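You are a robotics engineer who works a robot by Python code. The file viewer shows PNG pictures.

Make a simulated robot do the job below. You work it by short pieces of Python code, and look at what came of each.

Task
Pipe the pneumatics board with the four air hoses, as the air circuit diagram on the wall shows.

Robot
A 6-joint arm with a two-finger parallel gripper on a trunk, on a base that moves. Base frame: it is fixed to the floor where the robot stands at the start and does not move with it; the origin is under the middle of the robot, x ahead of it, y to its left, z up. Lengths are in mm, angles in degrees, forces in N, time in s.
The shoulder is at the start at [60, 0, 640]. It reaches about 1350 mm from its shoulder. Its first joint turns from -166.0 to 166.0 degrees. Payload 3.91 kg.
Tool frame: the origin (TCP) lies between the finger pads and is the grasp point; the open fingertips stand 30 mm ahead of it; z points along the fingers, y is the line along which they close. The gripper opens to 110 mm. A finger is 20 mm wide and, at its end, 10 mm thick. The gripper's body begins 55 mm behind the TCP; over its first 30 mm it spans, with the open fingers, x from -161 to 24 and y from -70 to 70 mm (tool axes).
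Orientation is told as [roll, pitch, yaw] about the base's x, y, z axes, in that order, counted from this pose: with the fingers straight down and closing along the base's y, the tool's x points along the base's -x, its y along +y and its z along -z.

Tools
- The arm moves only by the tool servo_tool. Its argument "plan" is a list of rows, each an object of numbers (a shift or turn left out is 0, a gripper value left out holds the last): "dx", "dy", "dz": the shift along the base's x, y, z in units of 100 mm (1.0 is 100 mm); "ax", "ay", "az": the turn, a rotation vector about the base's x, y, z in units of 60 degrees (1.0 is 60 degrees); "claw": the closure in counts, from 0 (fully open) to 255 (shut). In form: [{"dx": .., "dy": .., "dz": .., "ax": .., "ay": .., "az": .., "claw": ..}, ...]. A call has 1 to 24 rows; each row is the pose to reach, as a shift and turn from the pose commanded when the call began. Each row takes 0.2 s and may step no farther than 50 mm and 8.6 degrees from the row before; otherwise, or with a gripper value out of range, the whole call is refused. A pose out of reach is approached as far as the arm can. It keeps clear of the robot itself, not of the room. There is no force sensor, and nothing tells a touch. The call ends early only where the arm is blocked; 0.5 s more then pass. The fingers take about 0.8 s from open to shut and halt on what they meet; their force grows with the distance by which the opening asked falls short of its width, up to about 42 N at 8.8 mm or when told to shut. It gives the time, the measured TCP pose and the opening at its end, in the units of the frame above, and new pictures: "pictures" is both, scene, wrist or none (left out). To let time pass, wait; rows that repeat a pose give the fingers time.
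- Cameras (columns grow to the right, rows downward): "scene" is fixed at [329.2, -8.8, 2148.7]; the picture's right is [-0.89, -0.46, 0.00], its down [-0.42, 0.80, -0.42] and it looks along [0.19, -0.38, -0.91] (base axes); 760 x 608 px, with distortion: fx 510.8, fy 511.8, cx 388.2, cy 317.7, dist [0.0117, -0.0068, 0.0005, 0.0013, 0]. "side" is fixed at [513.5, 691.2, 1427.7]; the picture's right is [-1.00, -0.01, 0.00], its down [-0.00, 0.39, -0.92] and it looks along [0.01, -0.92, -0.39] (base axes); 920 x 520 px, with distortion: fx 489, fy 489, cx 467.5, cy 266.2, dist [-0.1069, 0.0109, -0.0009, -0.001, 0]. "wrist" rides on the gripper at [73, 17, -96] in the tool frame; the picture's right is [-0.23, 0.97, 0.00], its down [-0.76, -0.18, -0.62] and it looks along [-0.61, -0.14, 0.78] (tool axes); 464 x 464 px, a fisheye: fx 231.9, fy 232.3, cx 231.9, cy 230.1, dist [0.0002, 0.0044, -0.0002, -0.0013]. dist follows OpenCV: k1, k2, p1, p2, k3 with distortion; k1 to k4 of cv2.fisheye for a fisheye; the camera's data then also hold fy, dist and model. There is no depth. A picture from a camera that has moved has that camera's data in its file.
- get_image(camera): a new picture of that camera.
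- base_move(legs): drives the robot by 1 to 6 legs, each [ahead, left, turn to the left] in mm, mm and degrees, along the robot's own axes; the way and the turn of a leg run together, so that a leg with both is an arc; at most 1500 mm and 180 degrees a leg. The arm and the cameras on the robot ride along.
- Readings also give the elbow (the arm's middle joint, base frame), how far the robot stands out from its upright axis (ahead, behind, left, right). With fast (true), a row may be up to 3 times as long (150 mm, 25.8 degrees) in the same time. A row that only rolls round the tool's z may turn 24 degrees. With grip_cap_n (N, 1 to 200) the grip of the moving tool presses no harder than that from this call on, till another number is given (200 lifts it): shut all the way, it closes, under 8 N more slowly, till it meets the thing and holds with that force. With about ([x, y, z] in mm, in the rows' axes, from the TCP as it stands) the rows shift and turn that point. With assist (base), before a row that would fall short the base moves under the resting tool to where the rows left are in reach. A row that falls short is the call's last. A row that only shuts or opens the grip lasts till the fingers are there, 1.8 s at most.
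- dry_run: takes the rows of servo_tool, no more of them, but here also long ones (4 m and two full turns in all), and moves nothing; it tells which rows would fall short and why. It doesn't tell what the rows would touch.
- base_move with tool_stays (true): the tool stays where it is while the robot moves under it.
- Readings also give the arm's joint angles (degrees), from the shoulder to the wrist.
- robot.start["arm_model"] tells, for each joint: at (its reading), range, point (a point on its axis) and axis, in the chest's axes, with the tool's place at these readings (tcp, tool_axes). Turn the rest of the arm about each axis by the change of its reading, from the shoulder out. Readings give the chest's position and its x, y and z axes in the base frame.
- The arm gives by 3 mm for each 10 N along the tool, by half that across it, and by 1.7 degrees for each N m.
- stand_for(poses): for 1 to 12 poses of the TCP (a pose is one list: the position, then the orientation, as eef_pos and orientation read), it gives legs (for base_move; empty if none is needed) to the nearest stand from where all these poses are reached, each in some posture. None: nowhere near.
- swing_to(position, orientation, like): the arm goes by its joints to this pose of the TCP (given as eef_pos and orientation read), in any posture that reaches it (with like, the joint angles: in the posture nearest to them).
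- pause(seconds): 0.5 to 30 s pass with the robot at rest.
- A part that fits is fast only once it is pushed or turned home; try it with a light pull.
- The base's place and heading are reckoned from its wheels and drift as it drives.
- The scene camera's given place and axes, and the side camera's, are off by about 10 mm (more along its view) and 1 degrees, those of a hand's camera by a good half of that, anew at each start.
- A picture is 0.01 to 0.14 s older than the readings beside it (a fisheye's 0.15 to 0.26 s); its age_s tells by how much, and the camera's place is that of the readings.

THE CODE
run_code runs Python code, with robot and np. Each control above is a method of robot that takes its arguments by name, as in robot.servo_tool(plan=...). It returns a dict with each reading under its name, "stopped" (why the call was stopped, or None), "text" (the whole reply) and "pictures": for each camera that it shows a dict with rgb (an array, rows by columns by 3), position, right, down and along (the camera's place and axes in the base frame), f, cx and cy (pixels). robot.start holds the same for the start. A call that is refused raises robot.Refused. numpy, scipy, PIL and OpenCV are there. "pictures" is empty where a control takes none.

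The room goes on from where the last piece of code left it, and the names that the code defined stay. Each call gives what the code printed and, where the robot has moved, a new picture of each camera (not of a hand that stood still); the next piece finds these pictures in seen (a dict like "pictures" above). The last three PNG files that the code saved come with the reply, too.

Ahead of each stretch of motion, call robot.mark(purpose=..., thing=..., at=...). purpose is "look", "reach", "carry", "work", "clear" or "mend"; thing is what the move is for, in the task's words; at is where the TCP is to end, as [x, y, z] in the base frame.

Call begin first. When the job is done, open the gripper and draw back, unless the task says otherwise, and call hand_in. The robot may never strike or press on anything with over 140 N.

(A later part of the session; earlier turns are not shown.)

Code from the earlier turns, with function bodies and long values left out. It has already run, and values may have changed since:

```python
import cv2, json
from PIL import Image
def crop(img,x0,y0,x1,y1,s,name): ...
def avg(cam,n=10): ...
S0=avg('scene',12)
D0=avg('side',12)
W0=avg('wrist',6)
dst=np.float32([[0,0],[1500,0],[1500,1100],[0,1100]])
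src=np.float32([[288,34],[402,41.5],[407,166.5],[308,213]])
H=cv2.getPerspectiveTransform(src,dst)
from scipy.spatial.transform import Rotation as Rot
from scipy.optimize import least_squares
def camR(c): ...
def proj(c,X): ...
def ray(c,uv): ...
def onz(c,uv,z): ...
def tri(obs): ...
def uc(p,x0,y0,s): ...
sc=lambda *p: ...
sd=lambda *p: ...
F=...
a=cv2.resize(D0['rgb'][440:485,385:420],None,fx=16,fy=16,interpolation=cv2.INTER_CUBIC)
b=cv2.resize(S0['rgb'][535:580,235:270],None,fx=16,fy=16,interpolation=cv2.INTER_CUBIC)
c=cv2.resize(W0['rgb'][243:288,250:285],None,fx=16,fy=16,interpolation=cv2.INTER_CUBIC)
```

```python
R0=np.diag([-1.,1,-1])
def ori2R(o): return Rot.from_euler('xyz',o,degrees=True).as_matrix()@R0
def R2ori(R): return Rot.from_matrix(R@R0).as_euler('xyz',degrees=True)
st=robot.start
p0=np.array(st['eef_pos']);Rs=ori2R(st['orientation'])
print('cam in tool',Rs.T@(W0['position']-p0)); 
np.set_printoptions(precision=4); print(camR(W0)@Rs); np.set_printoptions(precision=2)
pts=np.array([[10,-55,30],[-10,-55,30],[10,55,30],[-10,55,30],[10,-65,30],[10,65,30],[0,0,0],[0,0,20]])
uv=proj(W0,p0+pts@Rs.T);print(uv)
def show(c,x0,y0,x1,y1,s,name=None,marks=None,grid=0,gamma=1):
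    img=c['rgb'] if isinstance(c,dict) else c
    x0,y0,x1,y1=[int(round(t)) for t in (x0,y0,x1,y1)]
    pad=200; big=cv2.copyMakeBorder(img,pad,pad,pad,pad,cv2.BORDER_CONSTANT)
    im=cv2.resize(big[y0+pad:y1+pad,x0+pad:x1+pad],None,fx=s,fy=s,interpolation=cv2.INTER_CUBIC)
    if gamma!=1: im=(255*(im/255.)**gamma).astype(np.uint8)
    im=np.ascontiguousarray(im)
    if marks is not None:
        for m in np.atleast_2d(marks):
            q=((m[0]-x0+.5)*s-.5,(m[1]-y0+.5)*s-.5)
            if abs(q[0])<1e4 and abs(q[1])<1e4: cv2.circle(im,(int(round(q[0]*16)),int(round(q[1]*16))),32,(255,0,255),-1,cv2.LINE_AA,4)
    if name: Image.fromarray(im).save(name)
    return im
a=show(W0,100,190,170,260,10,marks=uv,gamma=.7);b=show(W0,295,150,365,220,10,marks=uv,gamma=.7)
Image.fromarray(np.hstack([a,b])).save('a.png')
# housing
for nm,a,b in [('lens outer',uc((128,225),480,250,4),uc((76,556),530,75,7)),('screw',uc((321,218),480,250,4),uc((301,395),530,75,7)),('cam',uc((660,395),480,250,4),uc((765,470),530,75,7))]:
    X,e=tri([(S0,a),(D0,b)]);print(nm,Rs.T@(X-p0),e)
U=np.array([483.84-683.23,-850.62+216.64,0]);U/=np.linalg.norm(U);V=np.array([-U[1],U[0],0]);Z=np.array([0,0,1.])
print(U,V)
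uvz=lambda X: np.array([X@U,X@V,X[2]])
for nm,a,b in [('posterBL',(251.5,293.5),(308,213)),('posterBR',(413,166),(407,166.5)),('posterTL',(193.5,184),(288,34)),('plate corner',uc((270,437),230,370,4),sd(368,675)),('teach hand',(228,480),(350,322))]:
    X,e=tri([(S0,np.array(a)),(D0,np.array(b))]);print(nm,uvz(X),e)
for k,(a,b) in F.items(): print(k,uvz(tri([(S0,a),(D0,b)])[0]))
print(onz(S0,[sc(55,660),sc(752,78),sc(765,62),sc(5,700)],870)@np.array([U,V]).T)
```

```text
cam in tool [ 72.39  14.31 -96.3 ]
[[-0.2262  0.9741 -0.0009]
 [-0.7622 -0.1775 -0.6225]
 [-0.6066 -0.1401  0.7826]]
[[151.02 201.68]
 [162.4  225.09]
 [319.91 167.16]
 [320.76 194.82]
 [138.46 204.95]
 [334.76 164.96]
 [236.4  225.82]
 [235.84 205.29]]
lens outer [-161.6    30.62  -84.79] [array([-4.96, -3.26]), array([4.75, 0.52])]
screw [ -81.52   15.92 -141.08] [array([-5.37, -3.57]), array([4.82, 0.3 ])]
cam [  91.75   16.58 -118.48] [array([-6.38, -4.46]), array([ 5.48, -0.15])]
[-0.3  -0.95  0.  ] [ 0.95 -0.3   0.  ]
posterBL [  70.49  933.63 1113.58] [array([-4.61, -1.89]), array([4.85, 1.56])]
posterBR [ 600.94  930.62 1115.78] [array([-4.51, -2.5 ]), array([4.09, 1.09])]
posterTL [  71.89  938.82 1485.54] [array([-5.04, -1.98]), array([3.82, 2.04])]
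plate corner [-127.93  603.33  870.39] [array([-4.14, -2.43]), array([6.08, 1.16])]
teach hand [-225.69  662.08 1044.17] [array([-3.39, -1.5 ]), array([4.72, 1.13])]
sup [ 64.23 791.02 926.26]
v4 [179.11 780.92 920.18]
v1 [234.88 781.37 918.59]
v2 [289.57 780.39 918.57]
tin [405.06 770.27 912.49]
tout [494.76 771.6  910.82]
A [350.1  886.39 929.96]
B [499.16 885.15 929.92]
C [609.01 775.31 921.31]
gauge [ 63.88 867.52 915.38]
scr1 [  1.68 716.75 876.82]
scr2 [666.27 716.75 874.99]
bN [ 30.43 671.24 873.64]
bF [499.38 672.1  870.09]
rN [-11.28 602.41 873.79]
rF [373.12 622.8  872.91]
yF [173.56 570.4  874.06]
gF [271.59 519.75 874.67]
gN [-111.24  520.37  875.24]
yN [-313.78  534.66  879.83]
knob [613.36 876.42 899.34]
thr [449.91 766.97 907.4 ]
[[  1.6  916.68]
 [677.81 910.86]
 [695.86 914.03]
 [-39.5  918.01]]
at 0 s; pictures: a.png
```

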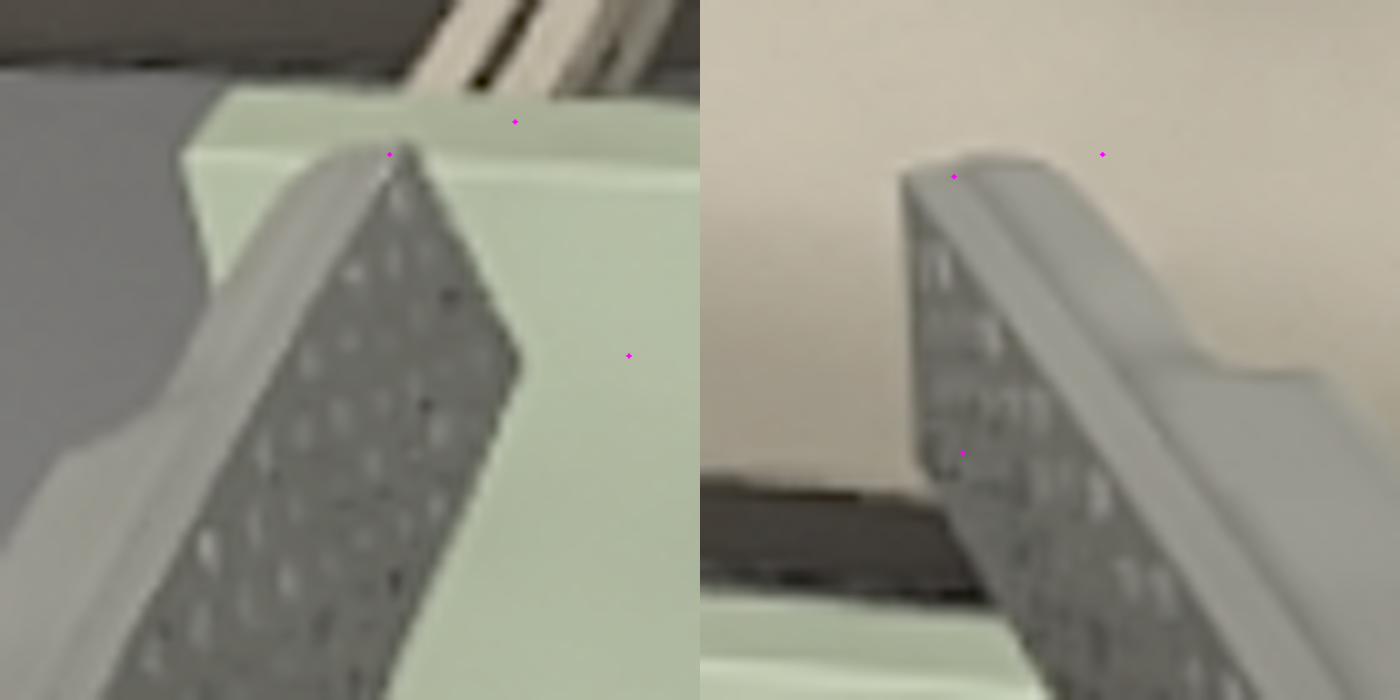

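```python
def W(u,v,z): return u*U+v*V+z*Z
AL=np.radians(60)
def Rpick(a,al=None):
    al=AL if al is None else al
    a=np.array([a[0],a[1],0.]);a/=np.linalg.norm(a)
    z=np.cos(al)*a-np.sin(al)*Z; x=np.sin(al)*a+np.cos(al)*Z
    return np.array([x,np.cross(z,x),z]).T
def Rins(h,al=None):
    al=AL if al is None else al
    h=np.array([h[0],h[1],0.]);h/=np.linalg.norm(h)
    z=-np.cos(al)*Z+np.sin(al)*h; x=-np.sin(al)*Z-np.cos(al)*h
    return np.array([x,np.cross(z,x),z]).T
def hdir(deg): return np.cos(np.radians(deg))*V-np.sin(np.radians(deg))*U   # + : hand leans to the right (+u)
class G: pass
g=G(); g.p=p0.copy(); g.R=Rs.copy(); g.claw=0; g.last=st; g.log=[]
def claw_for(mm): return float(np.clip(255*(1-mm/110),0,255))
def rows_from(poses):
    rows=[]
    for p,R,c in poses:
        d=(p-g.p)/100; a=Rot.from_matrix(R@g.R.T).as_rotvec(degrees=True)/60
        r=dict(dx=float(d[0]),dy=float(d[1]),dz=float(d[2]),ax=float(a[0]),ay=float(a[1]),az=float(a[2]))
        if c is not None: r['claw']=float(c)
        rows.append(r)
    return rows
def slerp(Ra,Rb,t): return Rot.from_rotvec(Rot.from_matrix(Rb@Ra.T).as_rotvec()*t).as_matrix()@Ra
from scipy.interpolate import PchipInterpolator, CubicSpline
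from scipy.spatial.transform import RotationSpline
def path(wps,vmax=40,wmax=7.0,claw=None,nmin=2,start=None):
    # smooth path through way points [(p,R),...], eased at both ends
    ps=[g.p if start is None else start[0]]+[w[0] for w in wps]; Rl=[g.R if start is None else start[1]]+[w[1] for w in wps]
    seg=[max(np.linalg.norm(ps[i+1]-ps[i])/vmax,np.degrees(Rot.from_matrix(Rl[i+1]@Rl[i].T).magnitude())/wmax,1e-3) for i in range(len(wps))]
    T=np.r_[0,np.cumsum(seg)]
    Q=np.array([uvz(p) for p in ps])
    fp=PchipInterpolator(T,Q); fr=RotationSpline(T,Rot.from_matrix(np.array(Rl))) if len(wps)>1 else None
    tt=np.linspace(0,T[-1],400); PP=np.array([W(*q) for q in fp(tt)])
    RR=fr(tt) if fr is not None else Rot.from_matrix(np.array([slerp(Rl[0],Rl[1],t/T[-1]) for t in tt]))
    ds=np.maximum(np.linalg.norm(np.diff(PP,axis=0),axis=1)/vmax,np.degrees((RR[1:]*RR[:-1].inv()).magnitude())/wmax)+1e-9
    S=np.r_[0,np.cumsum(ds)]
    n=max(nmin,int(np.ceil(S[-1]+1.0)))
    w=np.ones(n)
    if n>=3: w[0]=.55;w[-1]=.45
    s=np.cumsum(w)/w.sum()*S[-1]; ts=np.interp(s,S,tt); out=[]
    for i,t in enumerate(ts):
        R=fr(t).as_matrix() if fr is not None else slerp(Rl[0],Rl[1],t/T[-1])
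        c=None if claw is None else g.claw+(claw-g.claw)*min(1,(i+1)/max(1,n-1))
        out.append((W(*fp(t)),R,c))
    out[-1]=(ps[-1].copy(),Rl[-1].copy(),out[-1][2])
    return out
def run(poses,**kw):
    for i in range(0,len(poses),24):
        ch=poses[i:i+24]
        r=robot.servo_tool(plan=rows_from(ch),**kw)
        g.p=ch[-1][0].copy();g.R=ch[-1][1].copy()
        cs=[c for _,_,c in ch if c is not None]
        if cs: g.claw=cs[-1]
        g.last=r
        pm=np.array(r['eef_pos']);Rm=ori2R(r['orientation'])
        g.log.append((g.p.copy(),g.R.copy(),r))
        print('t',r['clock'],'uvz',uvz(pm),'meas-cmd',uvz(pm-g.p),Rot.from_matrix(Rm@g.R.T).as_rotvec(degrees=True),'open',r['opening'],'j',r['joint angles'],'STOP' if r['stopped'] else '',r['stopped'] or '')
        if r['stopped']: print(r['text']); break
    return r
def dry(wps):
    r=robot.dry_run(plan=rows_from([(p,R,None) for p,R in wps])); print(r['text'])
dry([(W(373,623,900),Rpick(U)),(W(300,640,1000),slerp(Rpick(U),Rins(V),.5)),(W(235,764,960),Rins(V)),(W(120,640,1030),slerp(Rpick(-U),Rins(V),.5)),(W(-11,602,900),Rpick(-U)),(W(65,774,960),Rins(V)),(W(350,869,965),Rins(V)),(W(510,873,965),Rins(hdir(40))),(W(499,672,900),Rpick(U))])
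```

```text
every row is in reach
at 0 s; pictures: scene, wrist, side
```

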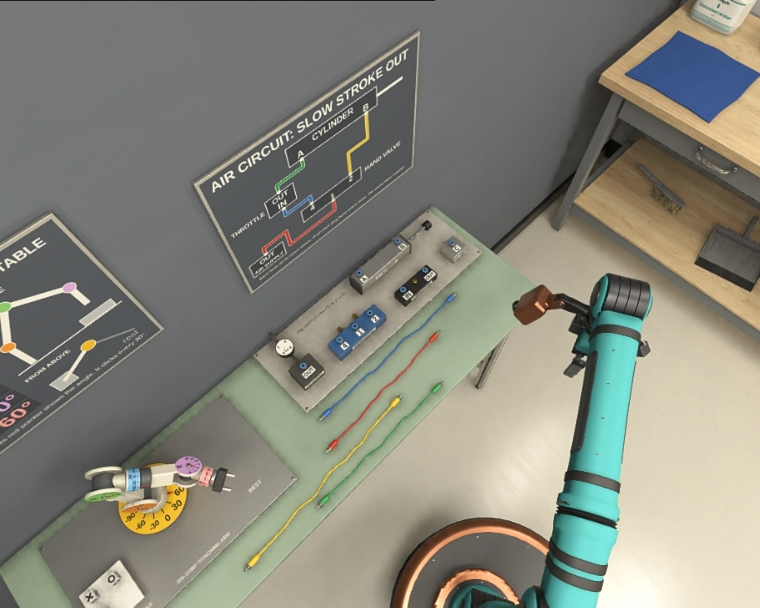

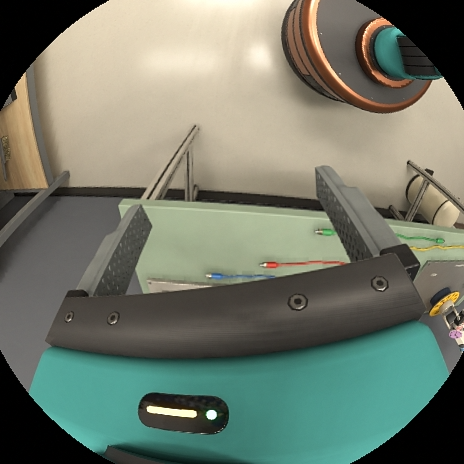

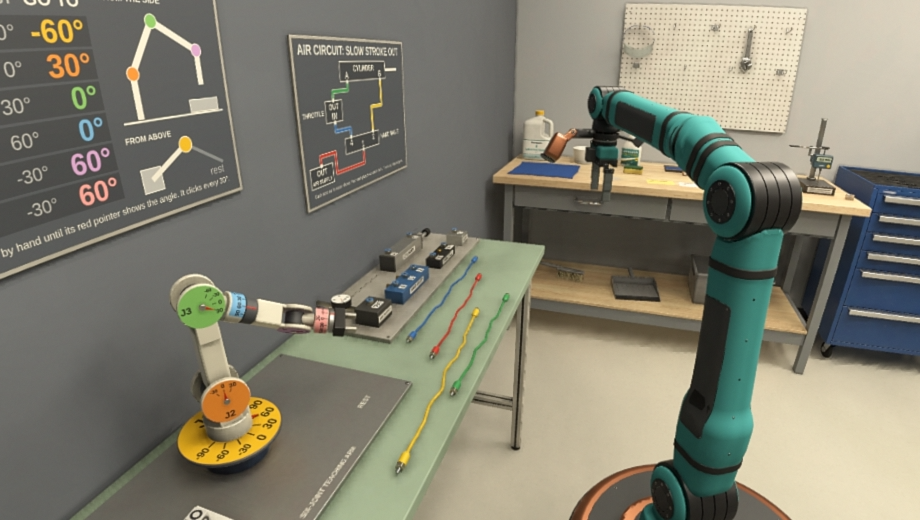

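```python
views={}
def snap(name,n=6,fixed=True):
    w=avg('wrist',n); w.pop('ims')
    r=g.last
    w['p']=np.array(r['eef_pos']);w['R']=ori2R(r['orientation']);w['open']=r['opening'];w['pc']=g.p.copy();w['Rc']=g.R.copy();w['j']=np.array(r['joint angles'])
    r2=robot.get_image(camera='wrist'); w['r2']={k:v for k,v in r2.items() if k not in('pictures',)}
    if 'eef_pos' in r2:
        w['p']=np.array(r2['eef_pos']);w['R']=ori2R(r2['orientation']);w['open']=r2['opening']
    if fixed:
        w['S']=avg('scene',2);w['D']=avg('side',2);w['S'].pop('ims');w['D'].pop('ims')
    views[name]=w
    print(name,'cam in tool',w['R'].T@(w['position']-w['p']),'cam in cmd tool',g.R.T@(w['position']-g.p),'rot',Rot.from_matrix((camR(W0)@Rs).T@camR(w)@w['R']).as_rotvec(degrees=True))
    return w
W0.update(p=p0,R=Rs,open=109.9,pc=p0,Rc=Rs,S=S0,D=D0);views['w0']=W0
robot.mark(purpose='reach',thing='red air hose, right plug',at=W(373,623,895).tolist())
ps=path([(W(385,585,1060),Rpick(U))],claw=claw_for(72));print(len(ps))
run(ps)
w=snap('w1');print(w['r2'])
show(w,0,0,464,330,3,'a.png');
```

```text
13
t 3.9 uvz [ 383.63  583.79 1061.9 ] meas-cmd [-1.37 -1.21  1.9 ] [ 0.12  0.05 -0.09] open 72.3 j [47.2, 0.8, 0.0, 92.9, -27.1, 72.4, -114.4]  
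w1 cam in tool [ 73.17  17.15 -95.86] cam in cmd tool [ 73.09  18.21 -98.1 ] rot [-0.06  0.05 -0.14]
{'stopped': None, 'text': 'taken', 'taken': ''}
at 4 s; pictures: scene, wrist, side, a.png
```

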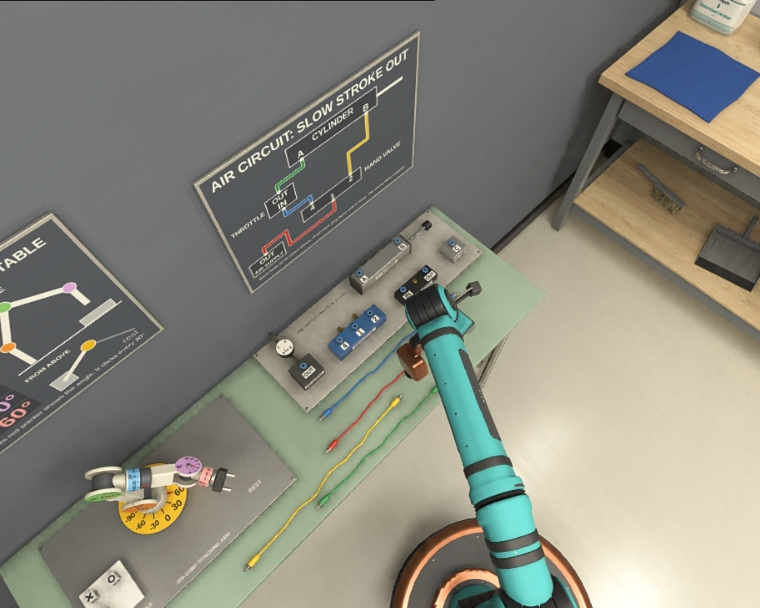

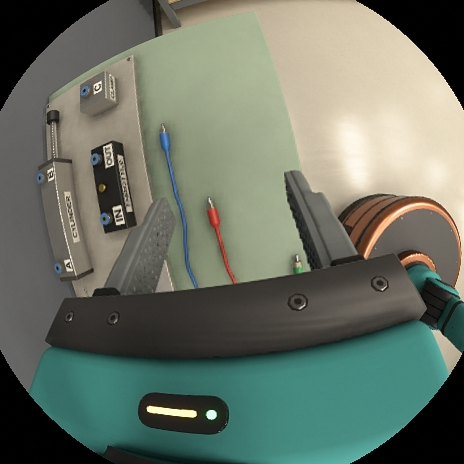

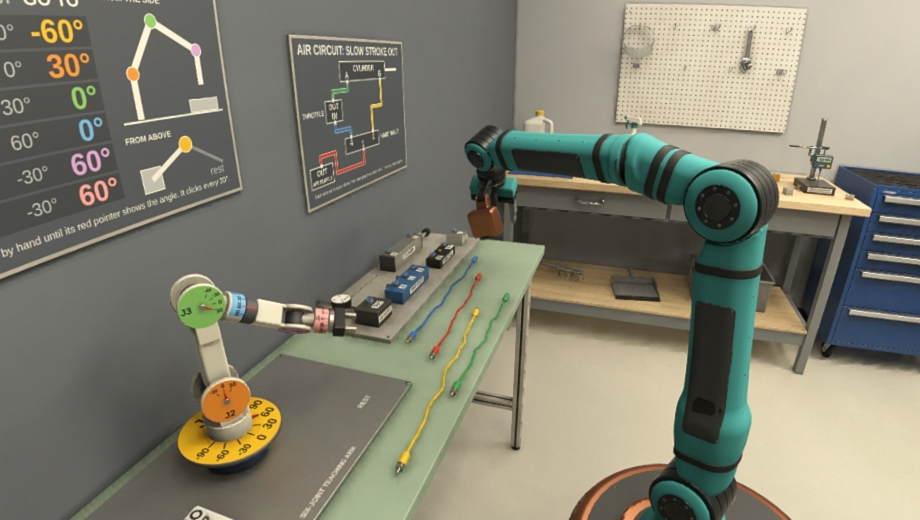

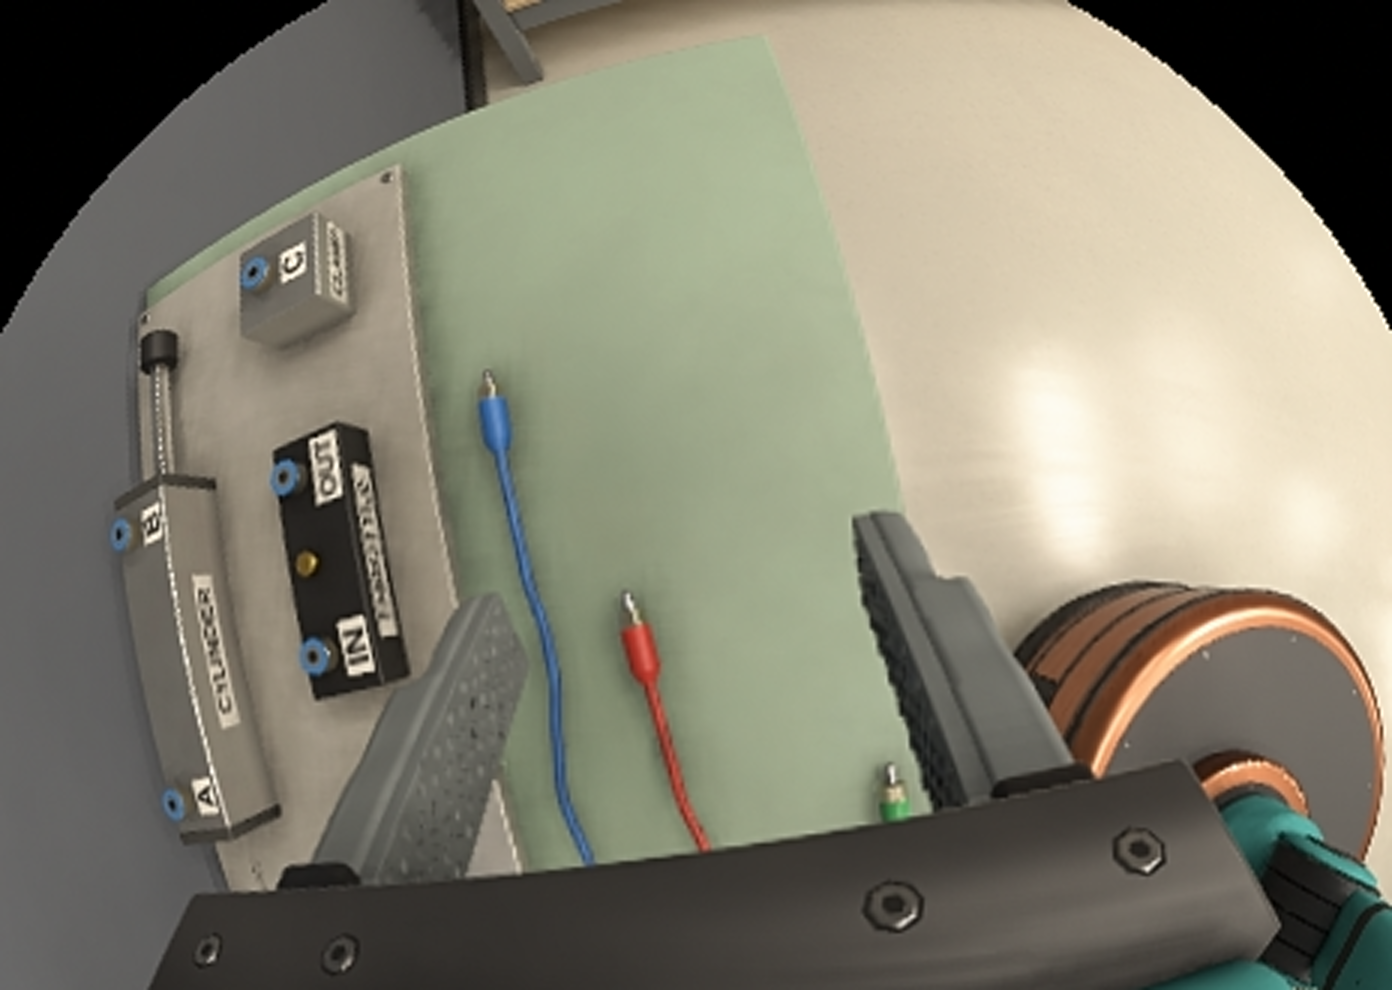

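```python
def tiles(c,cs,r=14,s=12,name='a.png',cols=4,gamma=1,marks=None):
    T=[];org=[]
    for k,q in enumerate(cs):
        cc=c[k] if isinstance(c,list) else c
        x0=int(round(q[0]))-r;y0=int(round(q[1]))-r;org.append((x0,y0))
        T.append(show(cc,x0,y0,x0+2*r,y0+2*r,s,gamma=gamma,marks=None if marks is None else marks[k]))
    while len(T)%cols: T.append(np.zeros_like(T[0]))
    Image.fromarray(np.vstack([np.hstack(T[i:i+cols]) for i in range(0,len(T),cols)])).save(name)
    n=2*r*s
    def back(*p):
        k=int(p[1]//n)*cols+int(p[0]//n); return uc((p[0]%n,p[1]%n),org[k][0],org[k][1],s)
    return back
w1=views['w1']
b1=tiles(w1,[np.array(p)/3 for p in [(255,273),(284,478),(314,657),(120,534),(173,803),(386,177),(145,318),(306,563),(490,400),(635,625),(892,790),(505,625)]],r=14,s=12,gamma=.8)
b2=tiles(w1,[(168,210),(292,184)],r=24,s=14,name='b.png',cols=2,gamma=.7)
b0=tiles(W0,[(150,283),(213,276),(268,265),(324,232)],r=14,s=12,name='c.png',gamma=.8)
```

```text
at 4 s; pictures: a.png, b.png, c.png
```

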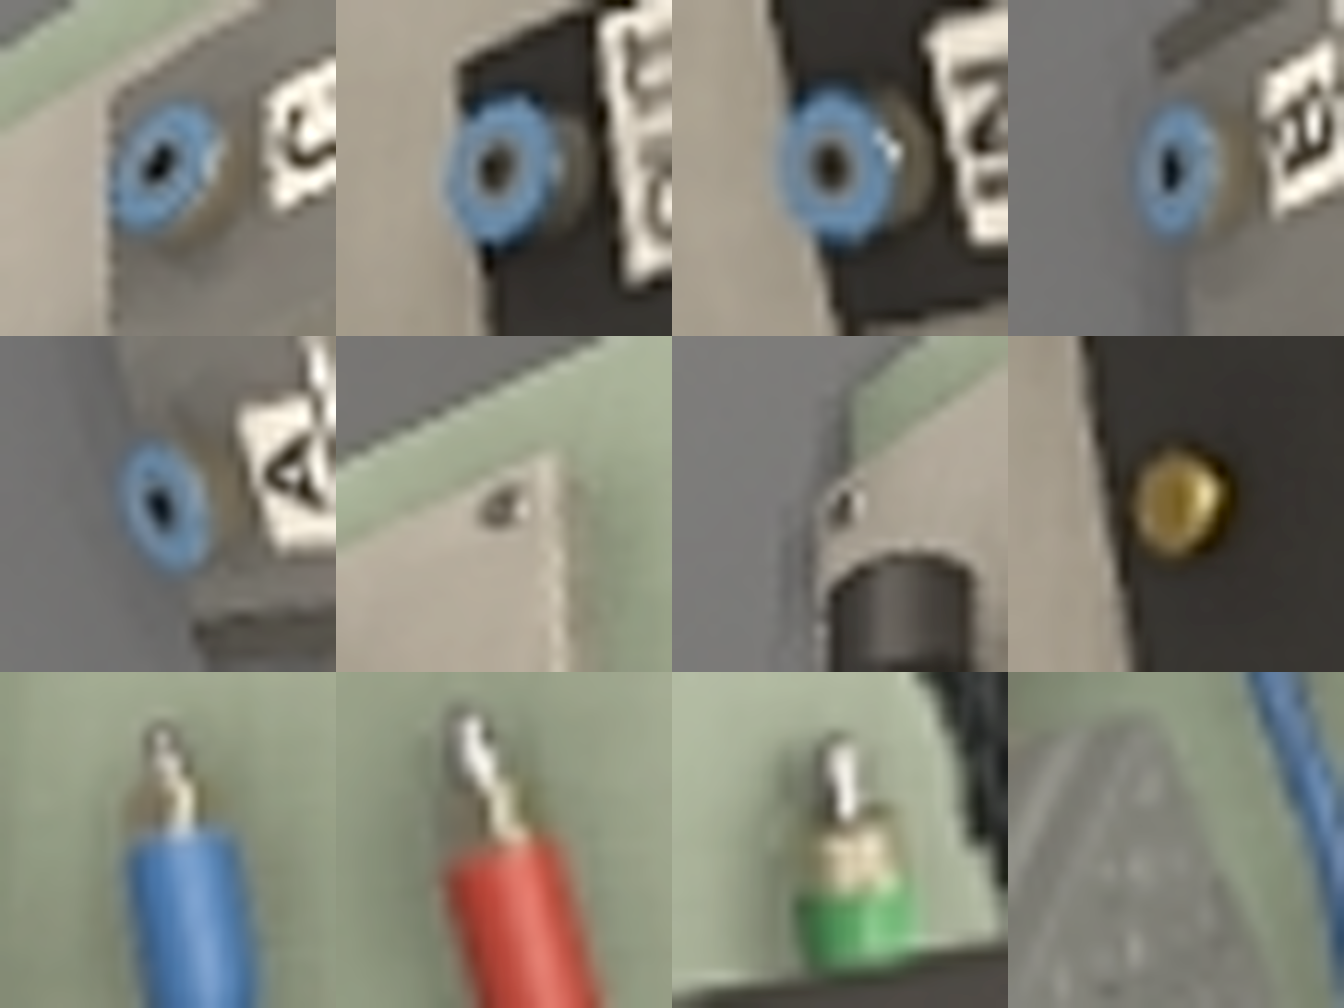

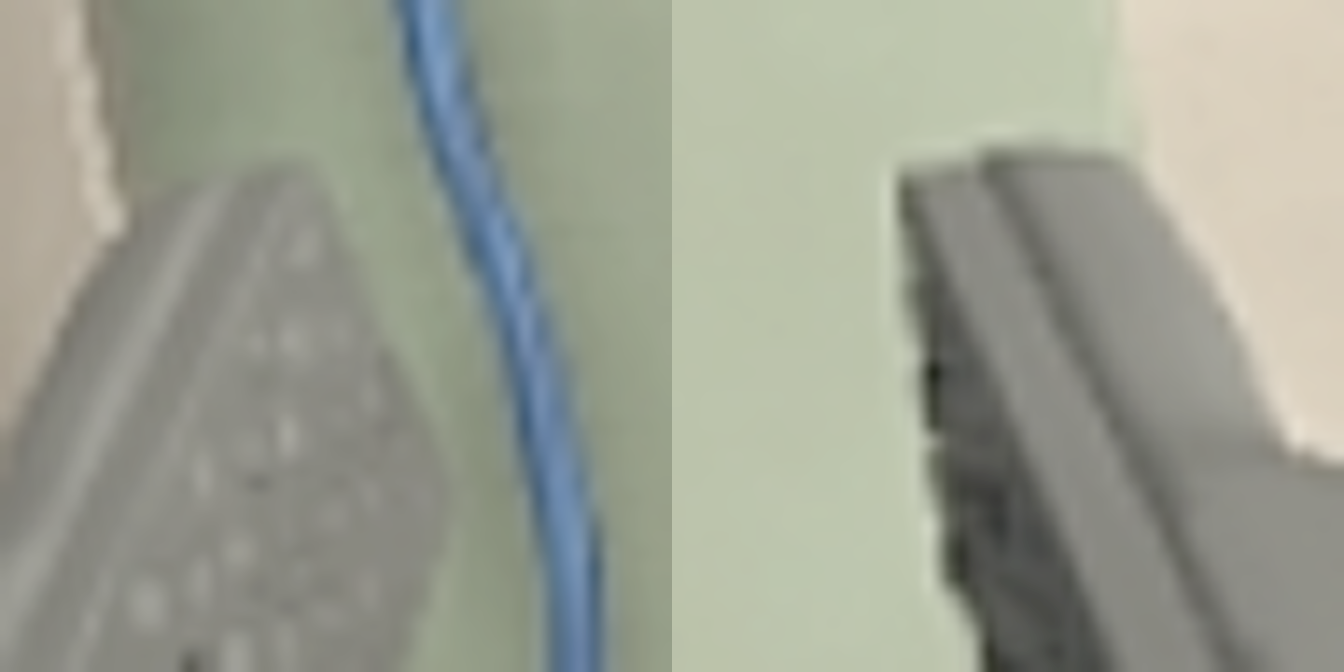

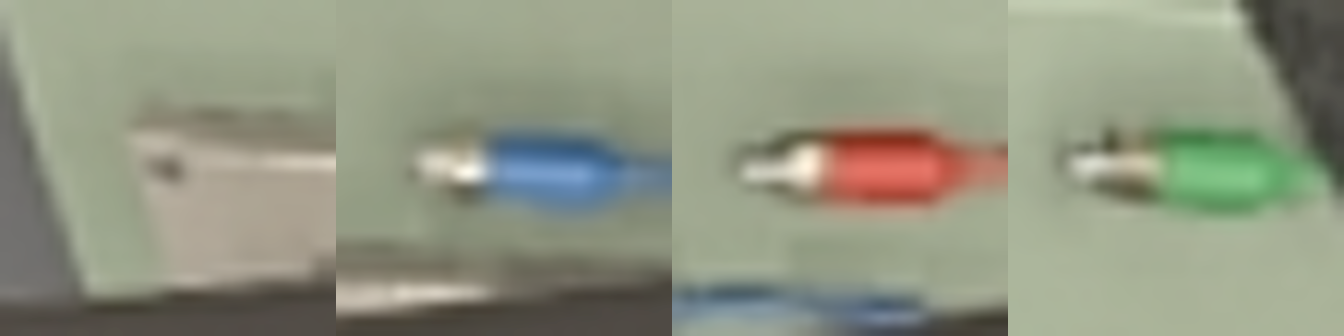

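```python
Mrot=camR(w1)@w1['R']; mnom=np.array([73.1,17.1,-95.9])
def toolpose(w):
    R=camR(w).T@Mrot; return w['position']-R@mnom,R
OBS={}   # (view,name)->(uv,sigma)
FOBS=[]  # (tool point, uv)
def dark(c,q,r=2.2):
    im=c['rgb'].astype(float)[:,:,2]*.6+c['rgb'].astype(float)[:,:,1]*.4; q=np.array(q,float)
    for it in range(8):
        xs,ys=np.meshgrid(np.arange(-r-.01,r+.02,.2),np.arange(-r-.01,r+.02,.2));m=xs**2+ys**2<=r*r
        v=cv2.remap(im.astype(np.float32),(xs+q[0]).astype(np.float32),(ys+q[1]).astype(np.float32),cv2.INTER_CUBIC)
        lo=v[m].min();hi=np.percentile(v[m],90);wt=np.clip((lo+.55*(hi-lo))-v,0,None)*m
        q=q+np.array([(wt*xs).sum(),(wt*ys).sum()])/wt.sum()
    return q
for k in ['sup','v4','v1','v2','tin','tout','A','B','C']:
    q=dark(S0,F[k][0],1.8); print(k,q-F[k][0]); OBS['S',k]=(q,.3); OBS['D',k]=(F[k][1],.6)
for k in ['scr1','scr2','gauge','knob','bN','rN','yF','gN','yN']:
    OBS['S',k]=(F[k][0],.5);OBS['D',k]=(F[k][1],.6)
for k,p in [('C',(160,165)),('tout',(495,168)),('tin',(832,163)),('B',(1172,168)),('A',(160,508))]:
    q=dark(w1,b1(*p),3);print(k,q-b1(*p));OBS['w1',k]=(q,.25)
OBS['w1','scr2']=(b1(503,508),.4);OBS['w0','scr2']=(b0(165,168),.4)
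OBS['w1','scr3']=(b1(845,505),.4);OBS['S','scr3']=(sc(751,89),.4)
# centre of the coloured barrel
OBS['w1','bF']=(b1(192,905),.7);OBS['w1','rF']=(b1(521,922),.7)
OBS['w0','bF']=(b0(545,171),.5);OBS['w0','rF']=(b0(882,167),.5);OBS['w0','gF']=(b0(1218,171),.5)
for k in ['bF','rF','gF']: OBS['S',k]=(F[k][0],.5);OBS['D',k]=(F[k][1],.7)
FOBS+=[([10,-55,30],uc((405,140),100,190,10)),([-10,-55,30],uc((523,362),100,190,10)),([10,55,30],uc((200,174),295,150,10)),([-10,55,30],uc((217,462),295,150,10))]
FOBS+=[([10,-36.1,30],b2(305,160)),([-10,-36.1,30],b2(455,480)),([10,36.1,30],b2(898,172))]
PTS={}
SIGP,SIGR=0.8,0.08
def wcam(p,R,he):
    c=dict(W0); Rc=Rot.from_rotvec(he[3:6],degrees=True).as_matrix()@Mrot@R.T
    c.update(position=p+R@(mnom+he[:3]),right=Rc[0],down=Rc[1],along=Rc[2]); return c
def fcam(c0,e):
    c=dict(c0); Rc=Rot.from_rotvec(e[3:6],degrees=True).as_matrix()@camR(c0)
    c.update(position=c0['position']+e[:3],right=Rc[0],down=Rc[1],along=Rc[2]); return c
def basepose(w): return toolpose(w)
CAM={};POSE={};EXTRA=[]
def BA(verbose=True):
    global HE
    vs=sorted({v for v,_ in OBS if v not in 'SD'}); ns=sorted({n for _,n in OBS})
    base={v:basepose(views[v]) for v in vs}
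    def cams(x):
        C={'S':fcam(S0,x[6:12]),'D':fcam(D0,x[12:18])};Pz={}
        for i,v in enumerate(vs):
            e=x[20+6*i:26+6*i];p,R=base[v];Pz[v]=(p+e[:3],Rot.from_rotvec(e[3:],degrees=True).as_matrix()@R);C[v]=wcam(*Pz[v],x[:6])
        return C,Pz
    o=20+6*len(vs);x0=np.zeros(o+3*len(ns));C,_=cams(x0)
    for i,n in enumerate(ns):
        x0[o+3*i:o+3*i+3]=PTS[n] if n in PTS else tri([(C[v],q[0]) for (v,m),q in OBS.items() if m==n])[0]
    byv={v:[(ns.index(n),q[0],q[1]) for (vv,n),q in OBS.items() if vv==v] for v in vs+['S','D']}
    byv={v:(np.array([t[0] for t in L]),np.array([t[1] for t in L]),np.array([t[2] for t in L])) for v,L in byv.items()}
    FP=np.array([f[0] for f in FOBS],float);FU=np.array([f[1] for f in FOBS])
    def res(x):
        C,_=cams(x);X=x[o:].reshape(-1,3);r=[]
        for v,(ii,uv,sg) in byv.items(): r.append(((proj(C[v],X[ii])-uv)/sg[:,None]).ravel())
        FQ=FP.copy();FQ[:,0]*=1+x[18]/10;FQ[:,2]+=x[19]
        r.append(((proj(wcam(np.zeros(3),np.eye(3),x[:6]),FQ)-FU)/.4).ravel())
        r+=[x[:3]/5,x[3:6]/.6,x[6:9]/10,x[9:12]/1,x[12:15]/10,x[15:18]/1,x[18:20]/.5]
        e=x[20:o].reshape(-1,6);r+=[e[:,:3].ravel()/SIGP,e[:,3:].ravel()/SIGR]
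        D={n:X[i] for i,n in enumerate(ns)}
        for f in EXTRA: r.append(np.atleast_1d(f(D)))
        return np.concatenate(r)
    s=least_squares(res,x0,loss='soft_l1',f_scale=2);x=s.x
    C,Pz=cams(x);CAM.update(C);POSE.update(Pz);HE=x[:6].copy()
    cov=np.linalg.inv(s.jac.T@s.jac);sd_=np.sqrt(np.diag(cov))
    for i,n in enumerate(ns): PTS[n]=x[o+3*i:o+3*i+3].copy()
    print('cost',s.cost,'n',len(s.fun)-len(x),'HE',HE,'+-',sd_[:6],'fing',x[18:20]);print('S',x[6:12],'D',x[12:18])
    if verbose:
        for i,v in enumerate(vs): print(v,x[20+6*i:26+6*i],'true-cmd',uvz(Pz[v][0]-views[v]['pc']),Rot.from_matrix(Pz[v][1]@views[v]['Rc'].T).as_rotvec(degrees=True))
        for i,n in enumerate(ns): print(n,uvz(PTS[n]),'+-',sd_[o+3*i:o+3*i+3])
    for (v,n),q in OBS.items():
        e=proj(C[v],PTS[n])[0]-q[0]
        if np.linalg.norm(e)>2.5*q[1]: print('big',v,n,e)
    FQ=FP.copy();FQ[:,0]*=1+x[18]/10;FQ[:,2]+=x[19]
    if verbose: print('finger res',(proj(wcam(np.zeros(3),np.eye(3),HE),FQ)-FU).ravel())
EXTRA=[lambda D:np.array([D['scr1'][2]-D['scr2'][2],D['scr3'][2]-D['scr2'][2],D['v4'][2]-D['v1'][2],D['v2'][2]-D['v1'][2],D['A'][2]-D['B'][2],D['tin'][2]-D['tout'][2]])/.3,
 lambda D:np.array([D[k][2]-D['rF'][2] for k in ['bF','gF','yF','bN','rN','gN','yN']])/.7]
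BA()
```

```text
sup [-0.19 -0.06]
v4 [-0.17 -0.11]
v1 [0.08 0.16]
v2 [ 0.08 -0.07]
tin [-0.05 -0.28]
tout [-0.04  0.05]
A [0.01 0.23]
B [ 0.13 -0.17]
C [0.24 0.18]
C [-0.05 -0.03]
tout [0.   0.07]
tin [-0.1  0.3]
B [-0.07  0.19]
A [ 0.03 -0.06]
cost 17.868566520182355 n 73 HE [-5.46  3.09  4.87 -0.31  0.21  0.41] +- [0.43 0.58 0.62 0.16 0.21 0.14] fing [-0.5  -0.06]
S [  7.68  -3.7  -11.48  -0.45   0.33   0.29] D [-5.    2.66 -6.95 -0.07 -0.12  0.02]
w0 [-0.24  0.14 -0.11  0.01  0.02  0.01] true-cmd [2.14 1.12 0.22] [0.07 0.06 0.15]
w1 [ 0.22 -0.13  0.21 -0.   -0.01 -0.01] true-cmd [-1.23 -1.01  2.11] [ 0.12  0.04 -0.1 ]
A [353.75 893.17 924.96] +- [2.49 1.34 1.86]
B [503.45 893.32 924.96] +- [2.39 1.94 1.87]
C [613.01 782.98 915.77] +- [1.97 3.   2.57]
bF [503.9  679.53 864.6 ] +- [1.58 1.79 2.19]
bN [ 36.65 678.96 864.49] +- [2.54 2.31 2.21]
gF [279.24 527.94 864.57] +- [1.66 1.47 2.22]
gN [-104.79  527.28  864.42] +- [2.71 2.85 2.25]
gauge [ 69.48 875.81 907.57] +- [3.09 2.47 2.97]
knob [617.45 884.43 894.54] +- [2.68 4.01 3.67]
rF [381.   630.93 864.53] +- [1.47 1.28 2.15]
rN [ -5.06 609.72 864.42] +- [2.51 2.43 2.23]
scr1 [  7.79 724.66 867.79] +- [2.66 2.44 2.04]
scr2 [672.1  724.79 867.8 ] +- [1.61 2.61 2.03]
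scr3 [670.85 927.34 867.82] +- [2.82 3.46 2.05]
sup [ 69.85 798.99 918.37] +- [2.69 2.05 2.64]
tin [409.83 778.55 906.88] +- [1.96 1.29 2.08]
tout [497.92 778.89 906.86] +- [1.87 1.76 2.08]
v1 [239.66 788.75 912.4 ] +- [2.27 1.65 2.22]
v2 [294.65 788.59 912.39] +- [2.19 1.66 2.22]
v4 [184.71 789.19 912.41] +- [2.37 1.71 2.22]
yF [180.04 577.91 864.62] +- [2.04 1.95 2.24]
yN [-307.08  542.25  864.75] +- [3.34 3.77 2.26]
finger res [-0.1  -0.44 -0.28  0.24  0.23  0.17 -0.23 -0.82  0.35 -0.36  0.28  1.04 -0.23  0.35]
at 4 s; pictures: none, as the robot has not moved
```

```python
c=CAM['w1']
tip=onz(c,b1(466,704),864.5)[0];tail=onz(c,uc((650,683),0,0,3),864.5)[0]
a=(tip-tail)/np.linalg.norm(tip-tail);print(uvz(tip),uvz(tail),uvz(a))
Rg=Rpick(a); pg=PTS['rF']-12*a; pg[2]=864.5-7.5+1+31
run(path([(pg+32*Z,Rg)],claw=claw_for(40)))
w=snap('w2')
show(w,0,0,464,330,3,'a.png');show(w,180,130,290,270,9,'b.png');
```

```text
[407.37 632.17 864.5 ] [363.44 629.92 864.5 ] [1.   0.05 0.  ]
t 5.4 uvz [368.53 629.78 924.8 ] meas-cmd [-0.49 -0.54  3.8 ] [ 0.26  0.2  -0.02] open 39.9 j [44.2, 4.8, 0.0, 102.8, -29.9, 60.2, -107.3]  
w2 cam in tool [ 72.01  18.48 -95.8 ] cam in cmd tool [ 73.84  18.45 -99.17] rot [-0.13 -0.01 -0.03]
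at 5 s; pictures: scene, wrist, side, a.png, b.png
```

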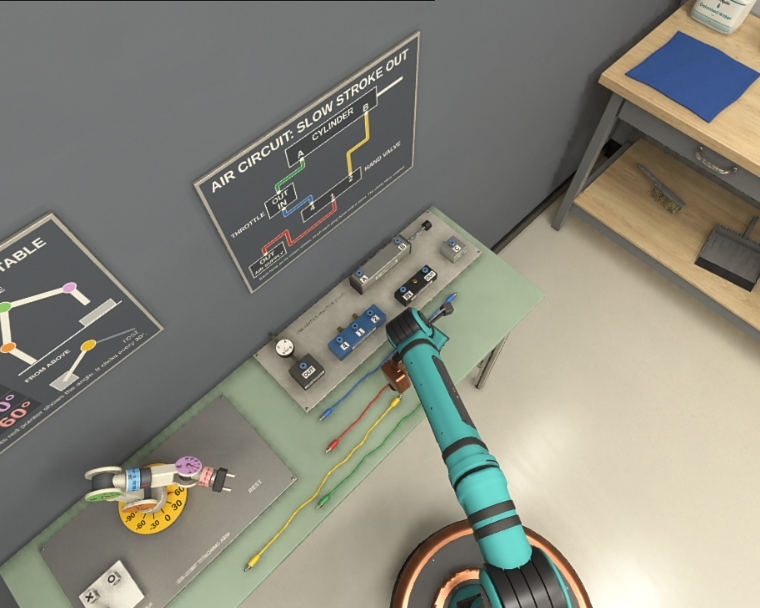

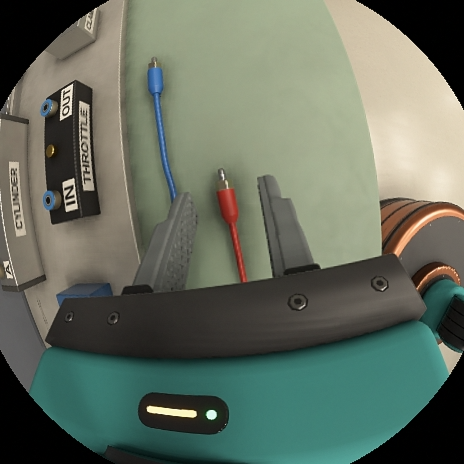

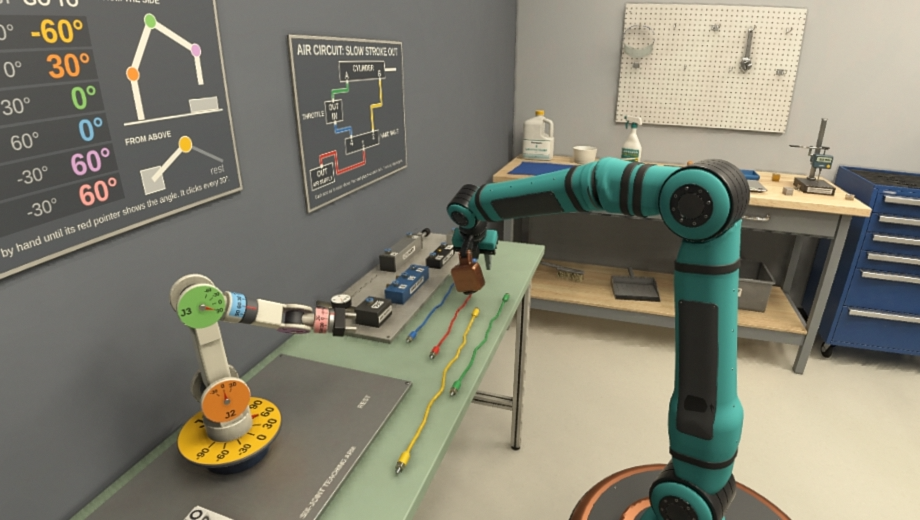

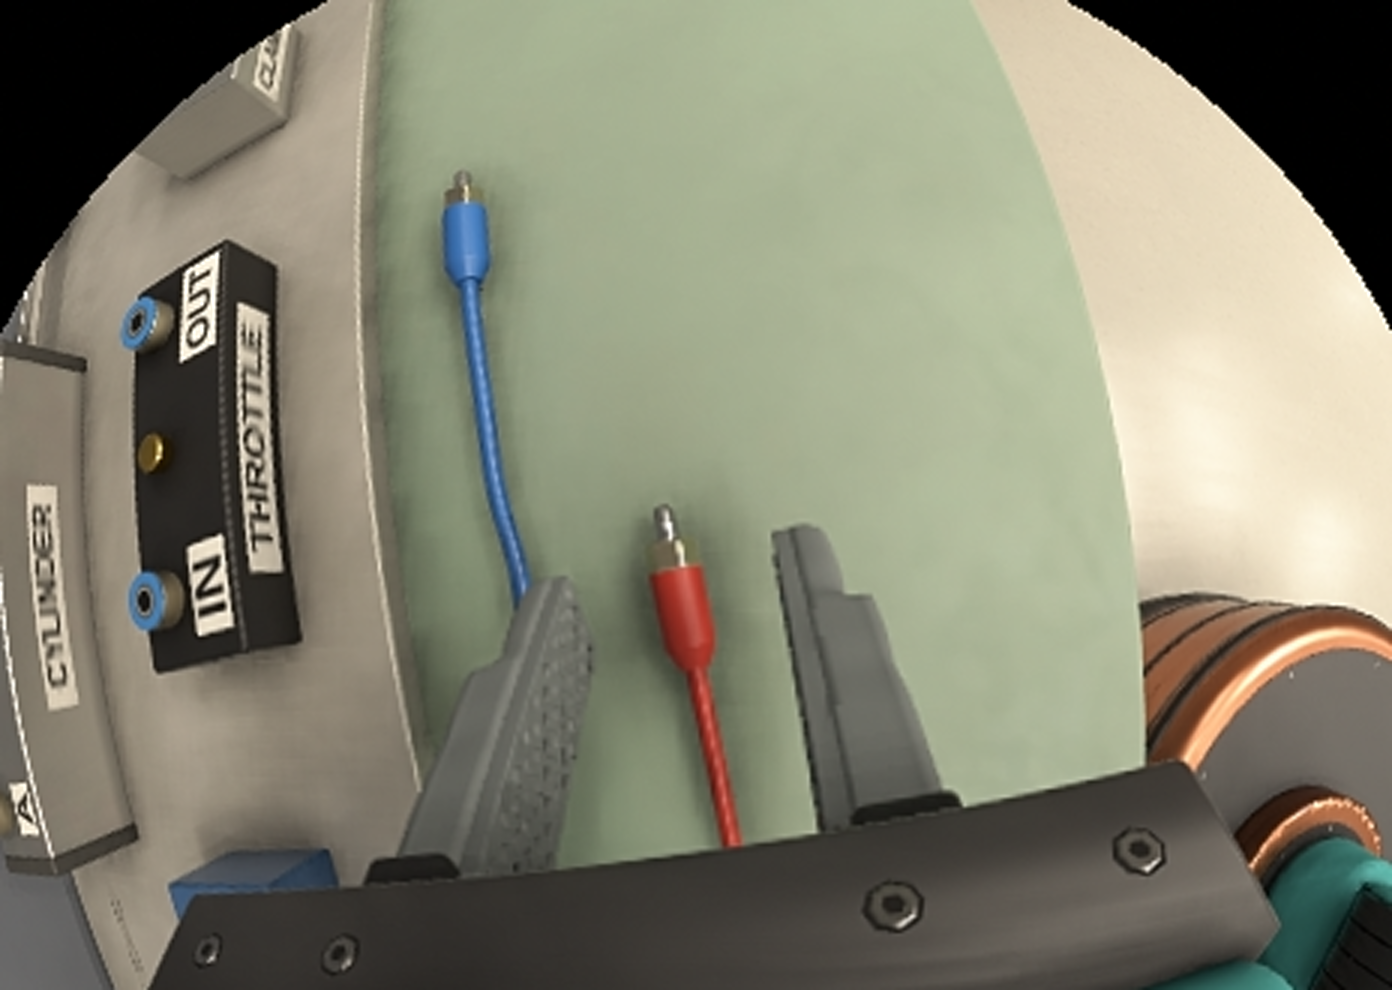

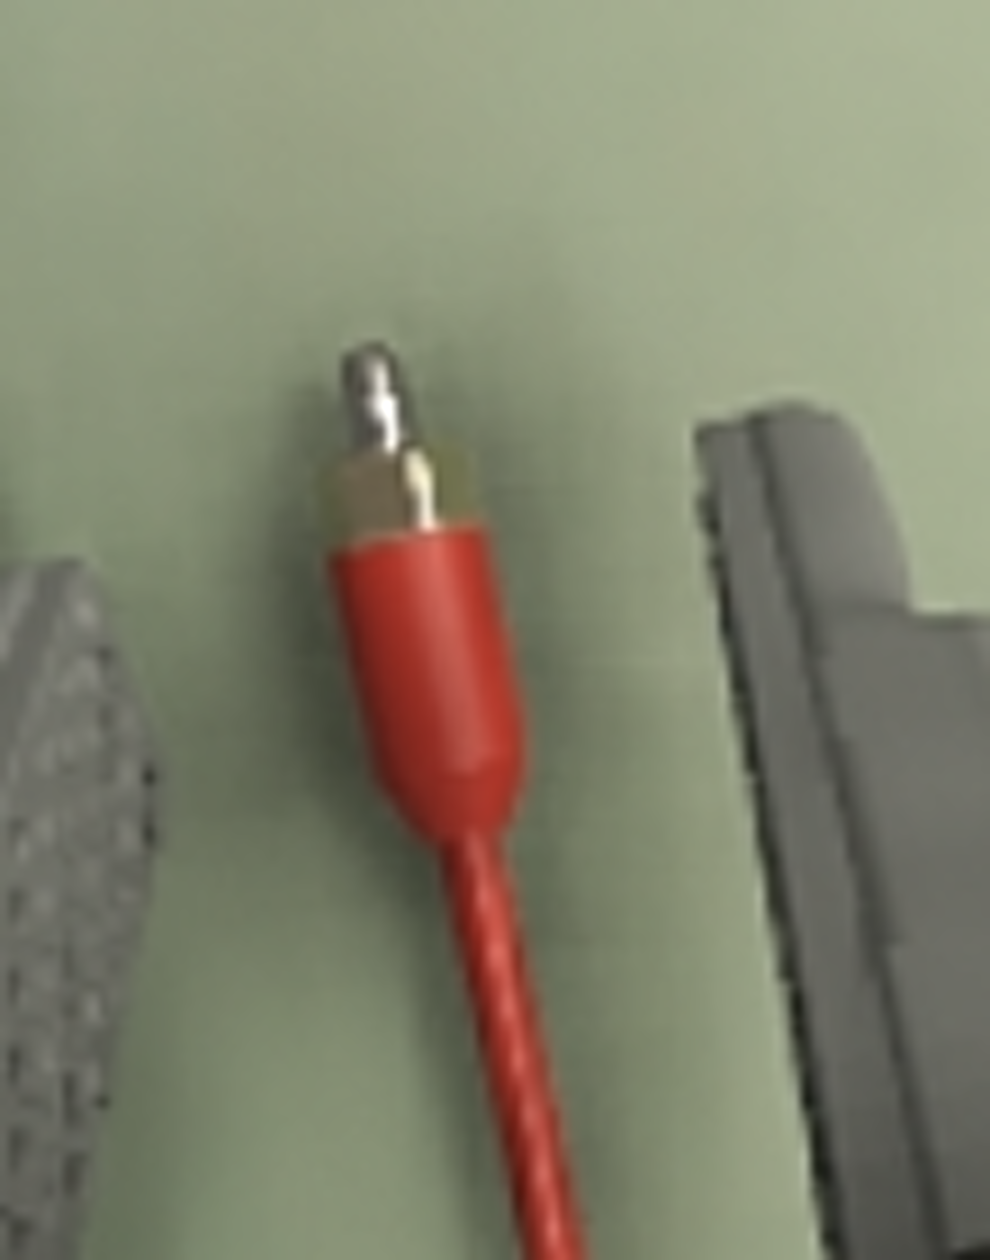

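```python
w2=views['w2']
def chroma(c,col):
    im=c['rgb'].astype(np.float32);R_,G_,B_=im[...,0],im[...,1],im[...,2];s=R_+G_+B_+30
    return {'r':(R_-G_)/s,'b':(B_-R_)/s,'y':((R_+G_)/2-B_)/s,'g':(G_-R_)/s}[col]
PM=dict(r=6.8,L=19.,Lc=7.,rc=3.6,rh=2.4,nut=7.,stem=10.,rs=2.7)
def circ(cen,a,r,n=32):
    e1=np.cross(a,[.3,.5,.81]);e1/=np.linalg.norm(e1);e2=np.cross(a,e1);t=np.linspace(0,2*np.pi,n,endpoint=False)
    return cen+r*(np.outer(np.cos(t),e1)+np.outer(np.sin(t),e2))
def sdf_poly(pts,X):
    h=cv2.convexHull(pts.astype(np.float32),returnPoints=False).ravel();Q=pts[h];E=np.roll(Q,-1,0)-Q
    N=np.stack([E[:,1],-E[:,0]],1);N/=np.linalg.norm(N,axis=1)[:,None]+1e-12
    if ((Q.mean(0)-Q[0])@N[0])>0:N=-N
    return (X@N.T-(Q*N).sum(1)).max(1)
def plug_sdf(c,cen,a,m,X):
    f=cen+a*m['L']/2;b=cen-a*m['L']/2
    body=proj(c,np.vstack([circ(f,a,m['r']),circ(b,a,m['r']),circ(b-a*m['Lc'],a,m['rc'])]))
    hose=proj(c,np.vstack([circ(b,a,m['rh']),circ(b-a*(m['Lc']+8),a,m['rh'])]))
    return np.minimum(sdf_poly(body,X),sdf_poly(hose,X))
def outline(c,cen,a,m=None):
    m=m or PM;f=cen+a*m['L']/2;b=cen-a*m['L']/2;out=[]
    for Pp in ([circ(f,a,m['r']),circ(b,a,m['r']),circ(b-a*m['Lc'],a,m['rc'])],[circ(f,a,m['r']*.95),circ(f+a*m['nut'],a,m['r']*.95)],[circ(f+a*m['nut'],a,m['rs']),circ(f+a*(m['nut']+m['stem']),a,m['rs'])]):
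        out.append(cv2.convexHull(proj(c,np.vstack(Pp)).astype(np.float32))[:,0])
    return out
def draw(w,cen2,r,s,polys,gamma=.8,ry=None):
    ry=ry or r
    x0=int(round(cen2[0]))-r;y0=int(round(cen2[1]))-ry;im=show(w,x0,y0,x0+2*r,y0+2*ry,s,gamma=gamma)
    for Pp in polys:
        q=((np.asarray(Pp)-[x0,y0]+.5)*s-.5)*16;cv2.polylines(im,[q.round().astype(np.int32)],True,(255,0,255),1,cv2.LINE_AA,4)
    return im
from scipy.special import erf
def fitplug(w,c,col,cen,a,free=(),z=None):
    # plug lying on the table: x,y,heading (+ shape terms in free)
    ch=chroma(w,col);m=dict(PM);z=cen[2] if z is None else z
    cen=np.array([cen[0],cen[1],z]);th=np.arctan2(a[1],a[0]);ex=[m[k] for k in free]
    ys,xs=np.mgrid[0:ch.shape[0],0:ch.shape[1]];A=np.stack([xs.ravel(),ys.ravel()],1).astype(float)
    for band,sg in((7,2.5),(4,1.2),(3,.9)):
        a=np.array([np.cos(th),np.sin(th),0]);q=proj(c,cen)[0];near=np.abs(A-q).max(1)<45;X=A[near]
        d=plug_sdf(c,cen,a,m,X);qb=proj(c,cen-a*(m['L']/2+m['Lc']+5))[0];dirn=(q-qb)/np.linalg.norm(q-qb)
        sel=(d<band)&((X-qb)@dirn>0);X=X[sel];val=ch.ravel()[near][sel];d=d[sel]
        hi=np.median(val[d<-1]) if (d<-1).sum()>3 else val.max();lo=np.median(val[d>1.5]);al=np.clip((val-lo)/(hi-lo),0,1)
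        def res(x):
            mm=dict(m);mm.update(zip(free,x[3:]));aa=np.array([np.cos(x[2]/20),np.sin(x[2]/20),0])
            return .5-.5*erf(plug_sdf(c,np.array([x[0],x[1],z]),aa,mm,X)/sg/1.414)-al
        s=least_squares(res,np.r_[cen[:2],th*20,ex],diff_step=None,x_scale=1,jac='3-point');cen=np.array([s.x[0],s.x[1],z]);th=s.x[2]/20;ex=s.x[3:];m.update(zip(free,ex))
    a=np.array([np.cos(th),np.sin(th),0])
    return cen,a,m,np.sqrt(np.mean(s.fun**2))
c2=wcam(*toolpose(w2),HE)
cen,a2,m,e=fitplug(w2,c2,'r',PTS['rF'],a,free=('r','L','Lc','rc','rh'));print(uvz(cen),uvz(a2),m,e)
PM.update(m)
Image.fromarray(draw(w2,proj(c2,cen)[0],32,16,outline(c2,cen,a2))).save('a.png')
b1=tiles(w2,[(46,108),(48,200)],r=14,s=16,name='b.png',cols=2,gamma=.8)
b2=tiles(w2,[(190,205),(266,188)],r=24,s=14,name='c.png',cols=2,gamma=.7)
```

```text
[379.25 633.32 864.53] [1.   0.06 0.  ] {'r': np.float64(6.500083769214088), 'L': np.float64(19.163395879650263), 'Lc': np.float64(10.38747199793748), 'rc': np.float64(1.0189719951586445), 'rh': np.float64(2.5752298334327866), 'nut': 7.0, 'stem': 10.0, 'rs': 2.7} 0.09281341280874683
at 5 s; pictures: a.png, b.png, c.png
```

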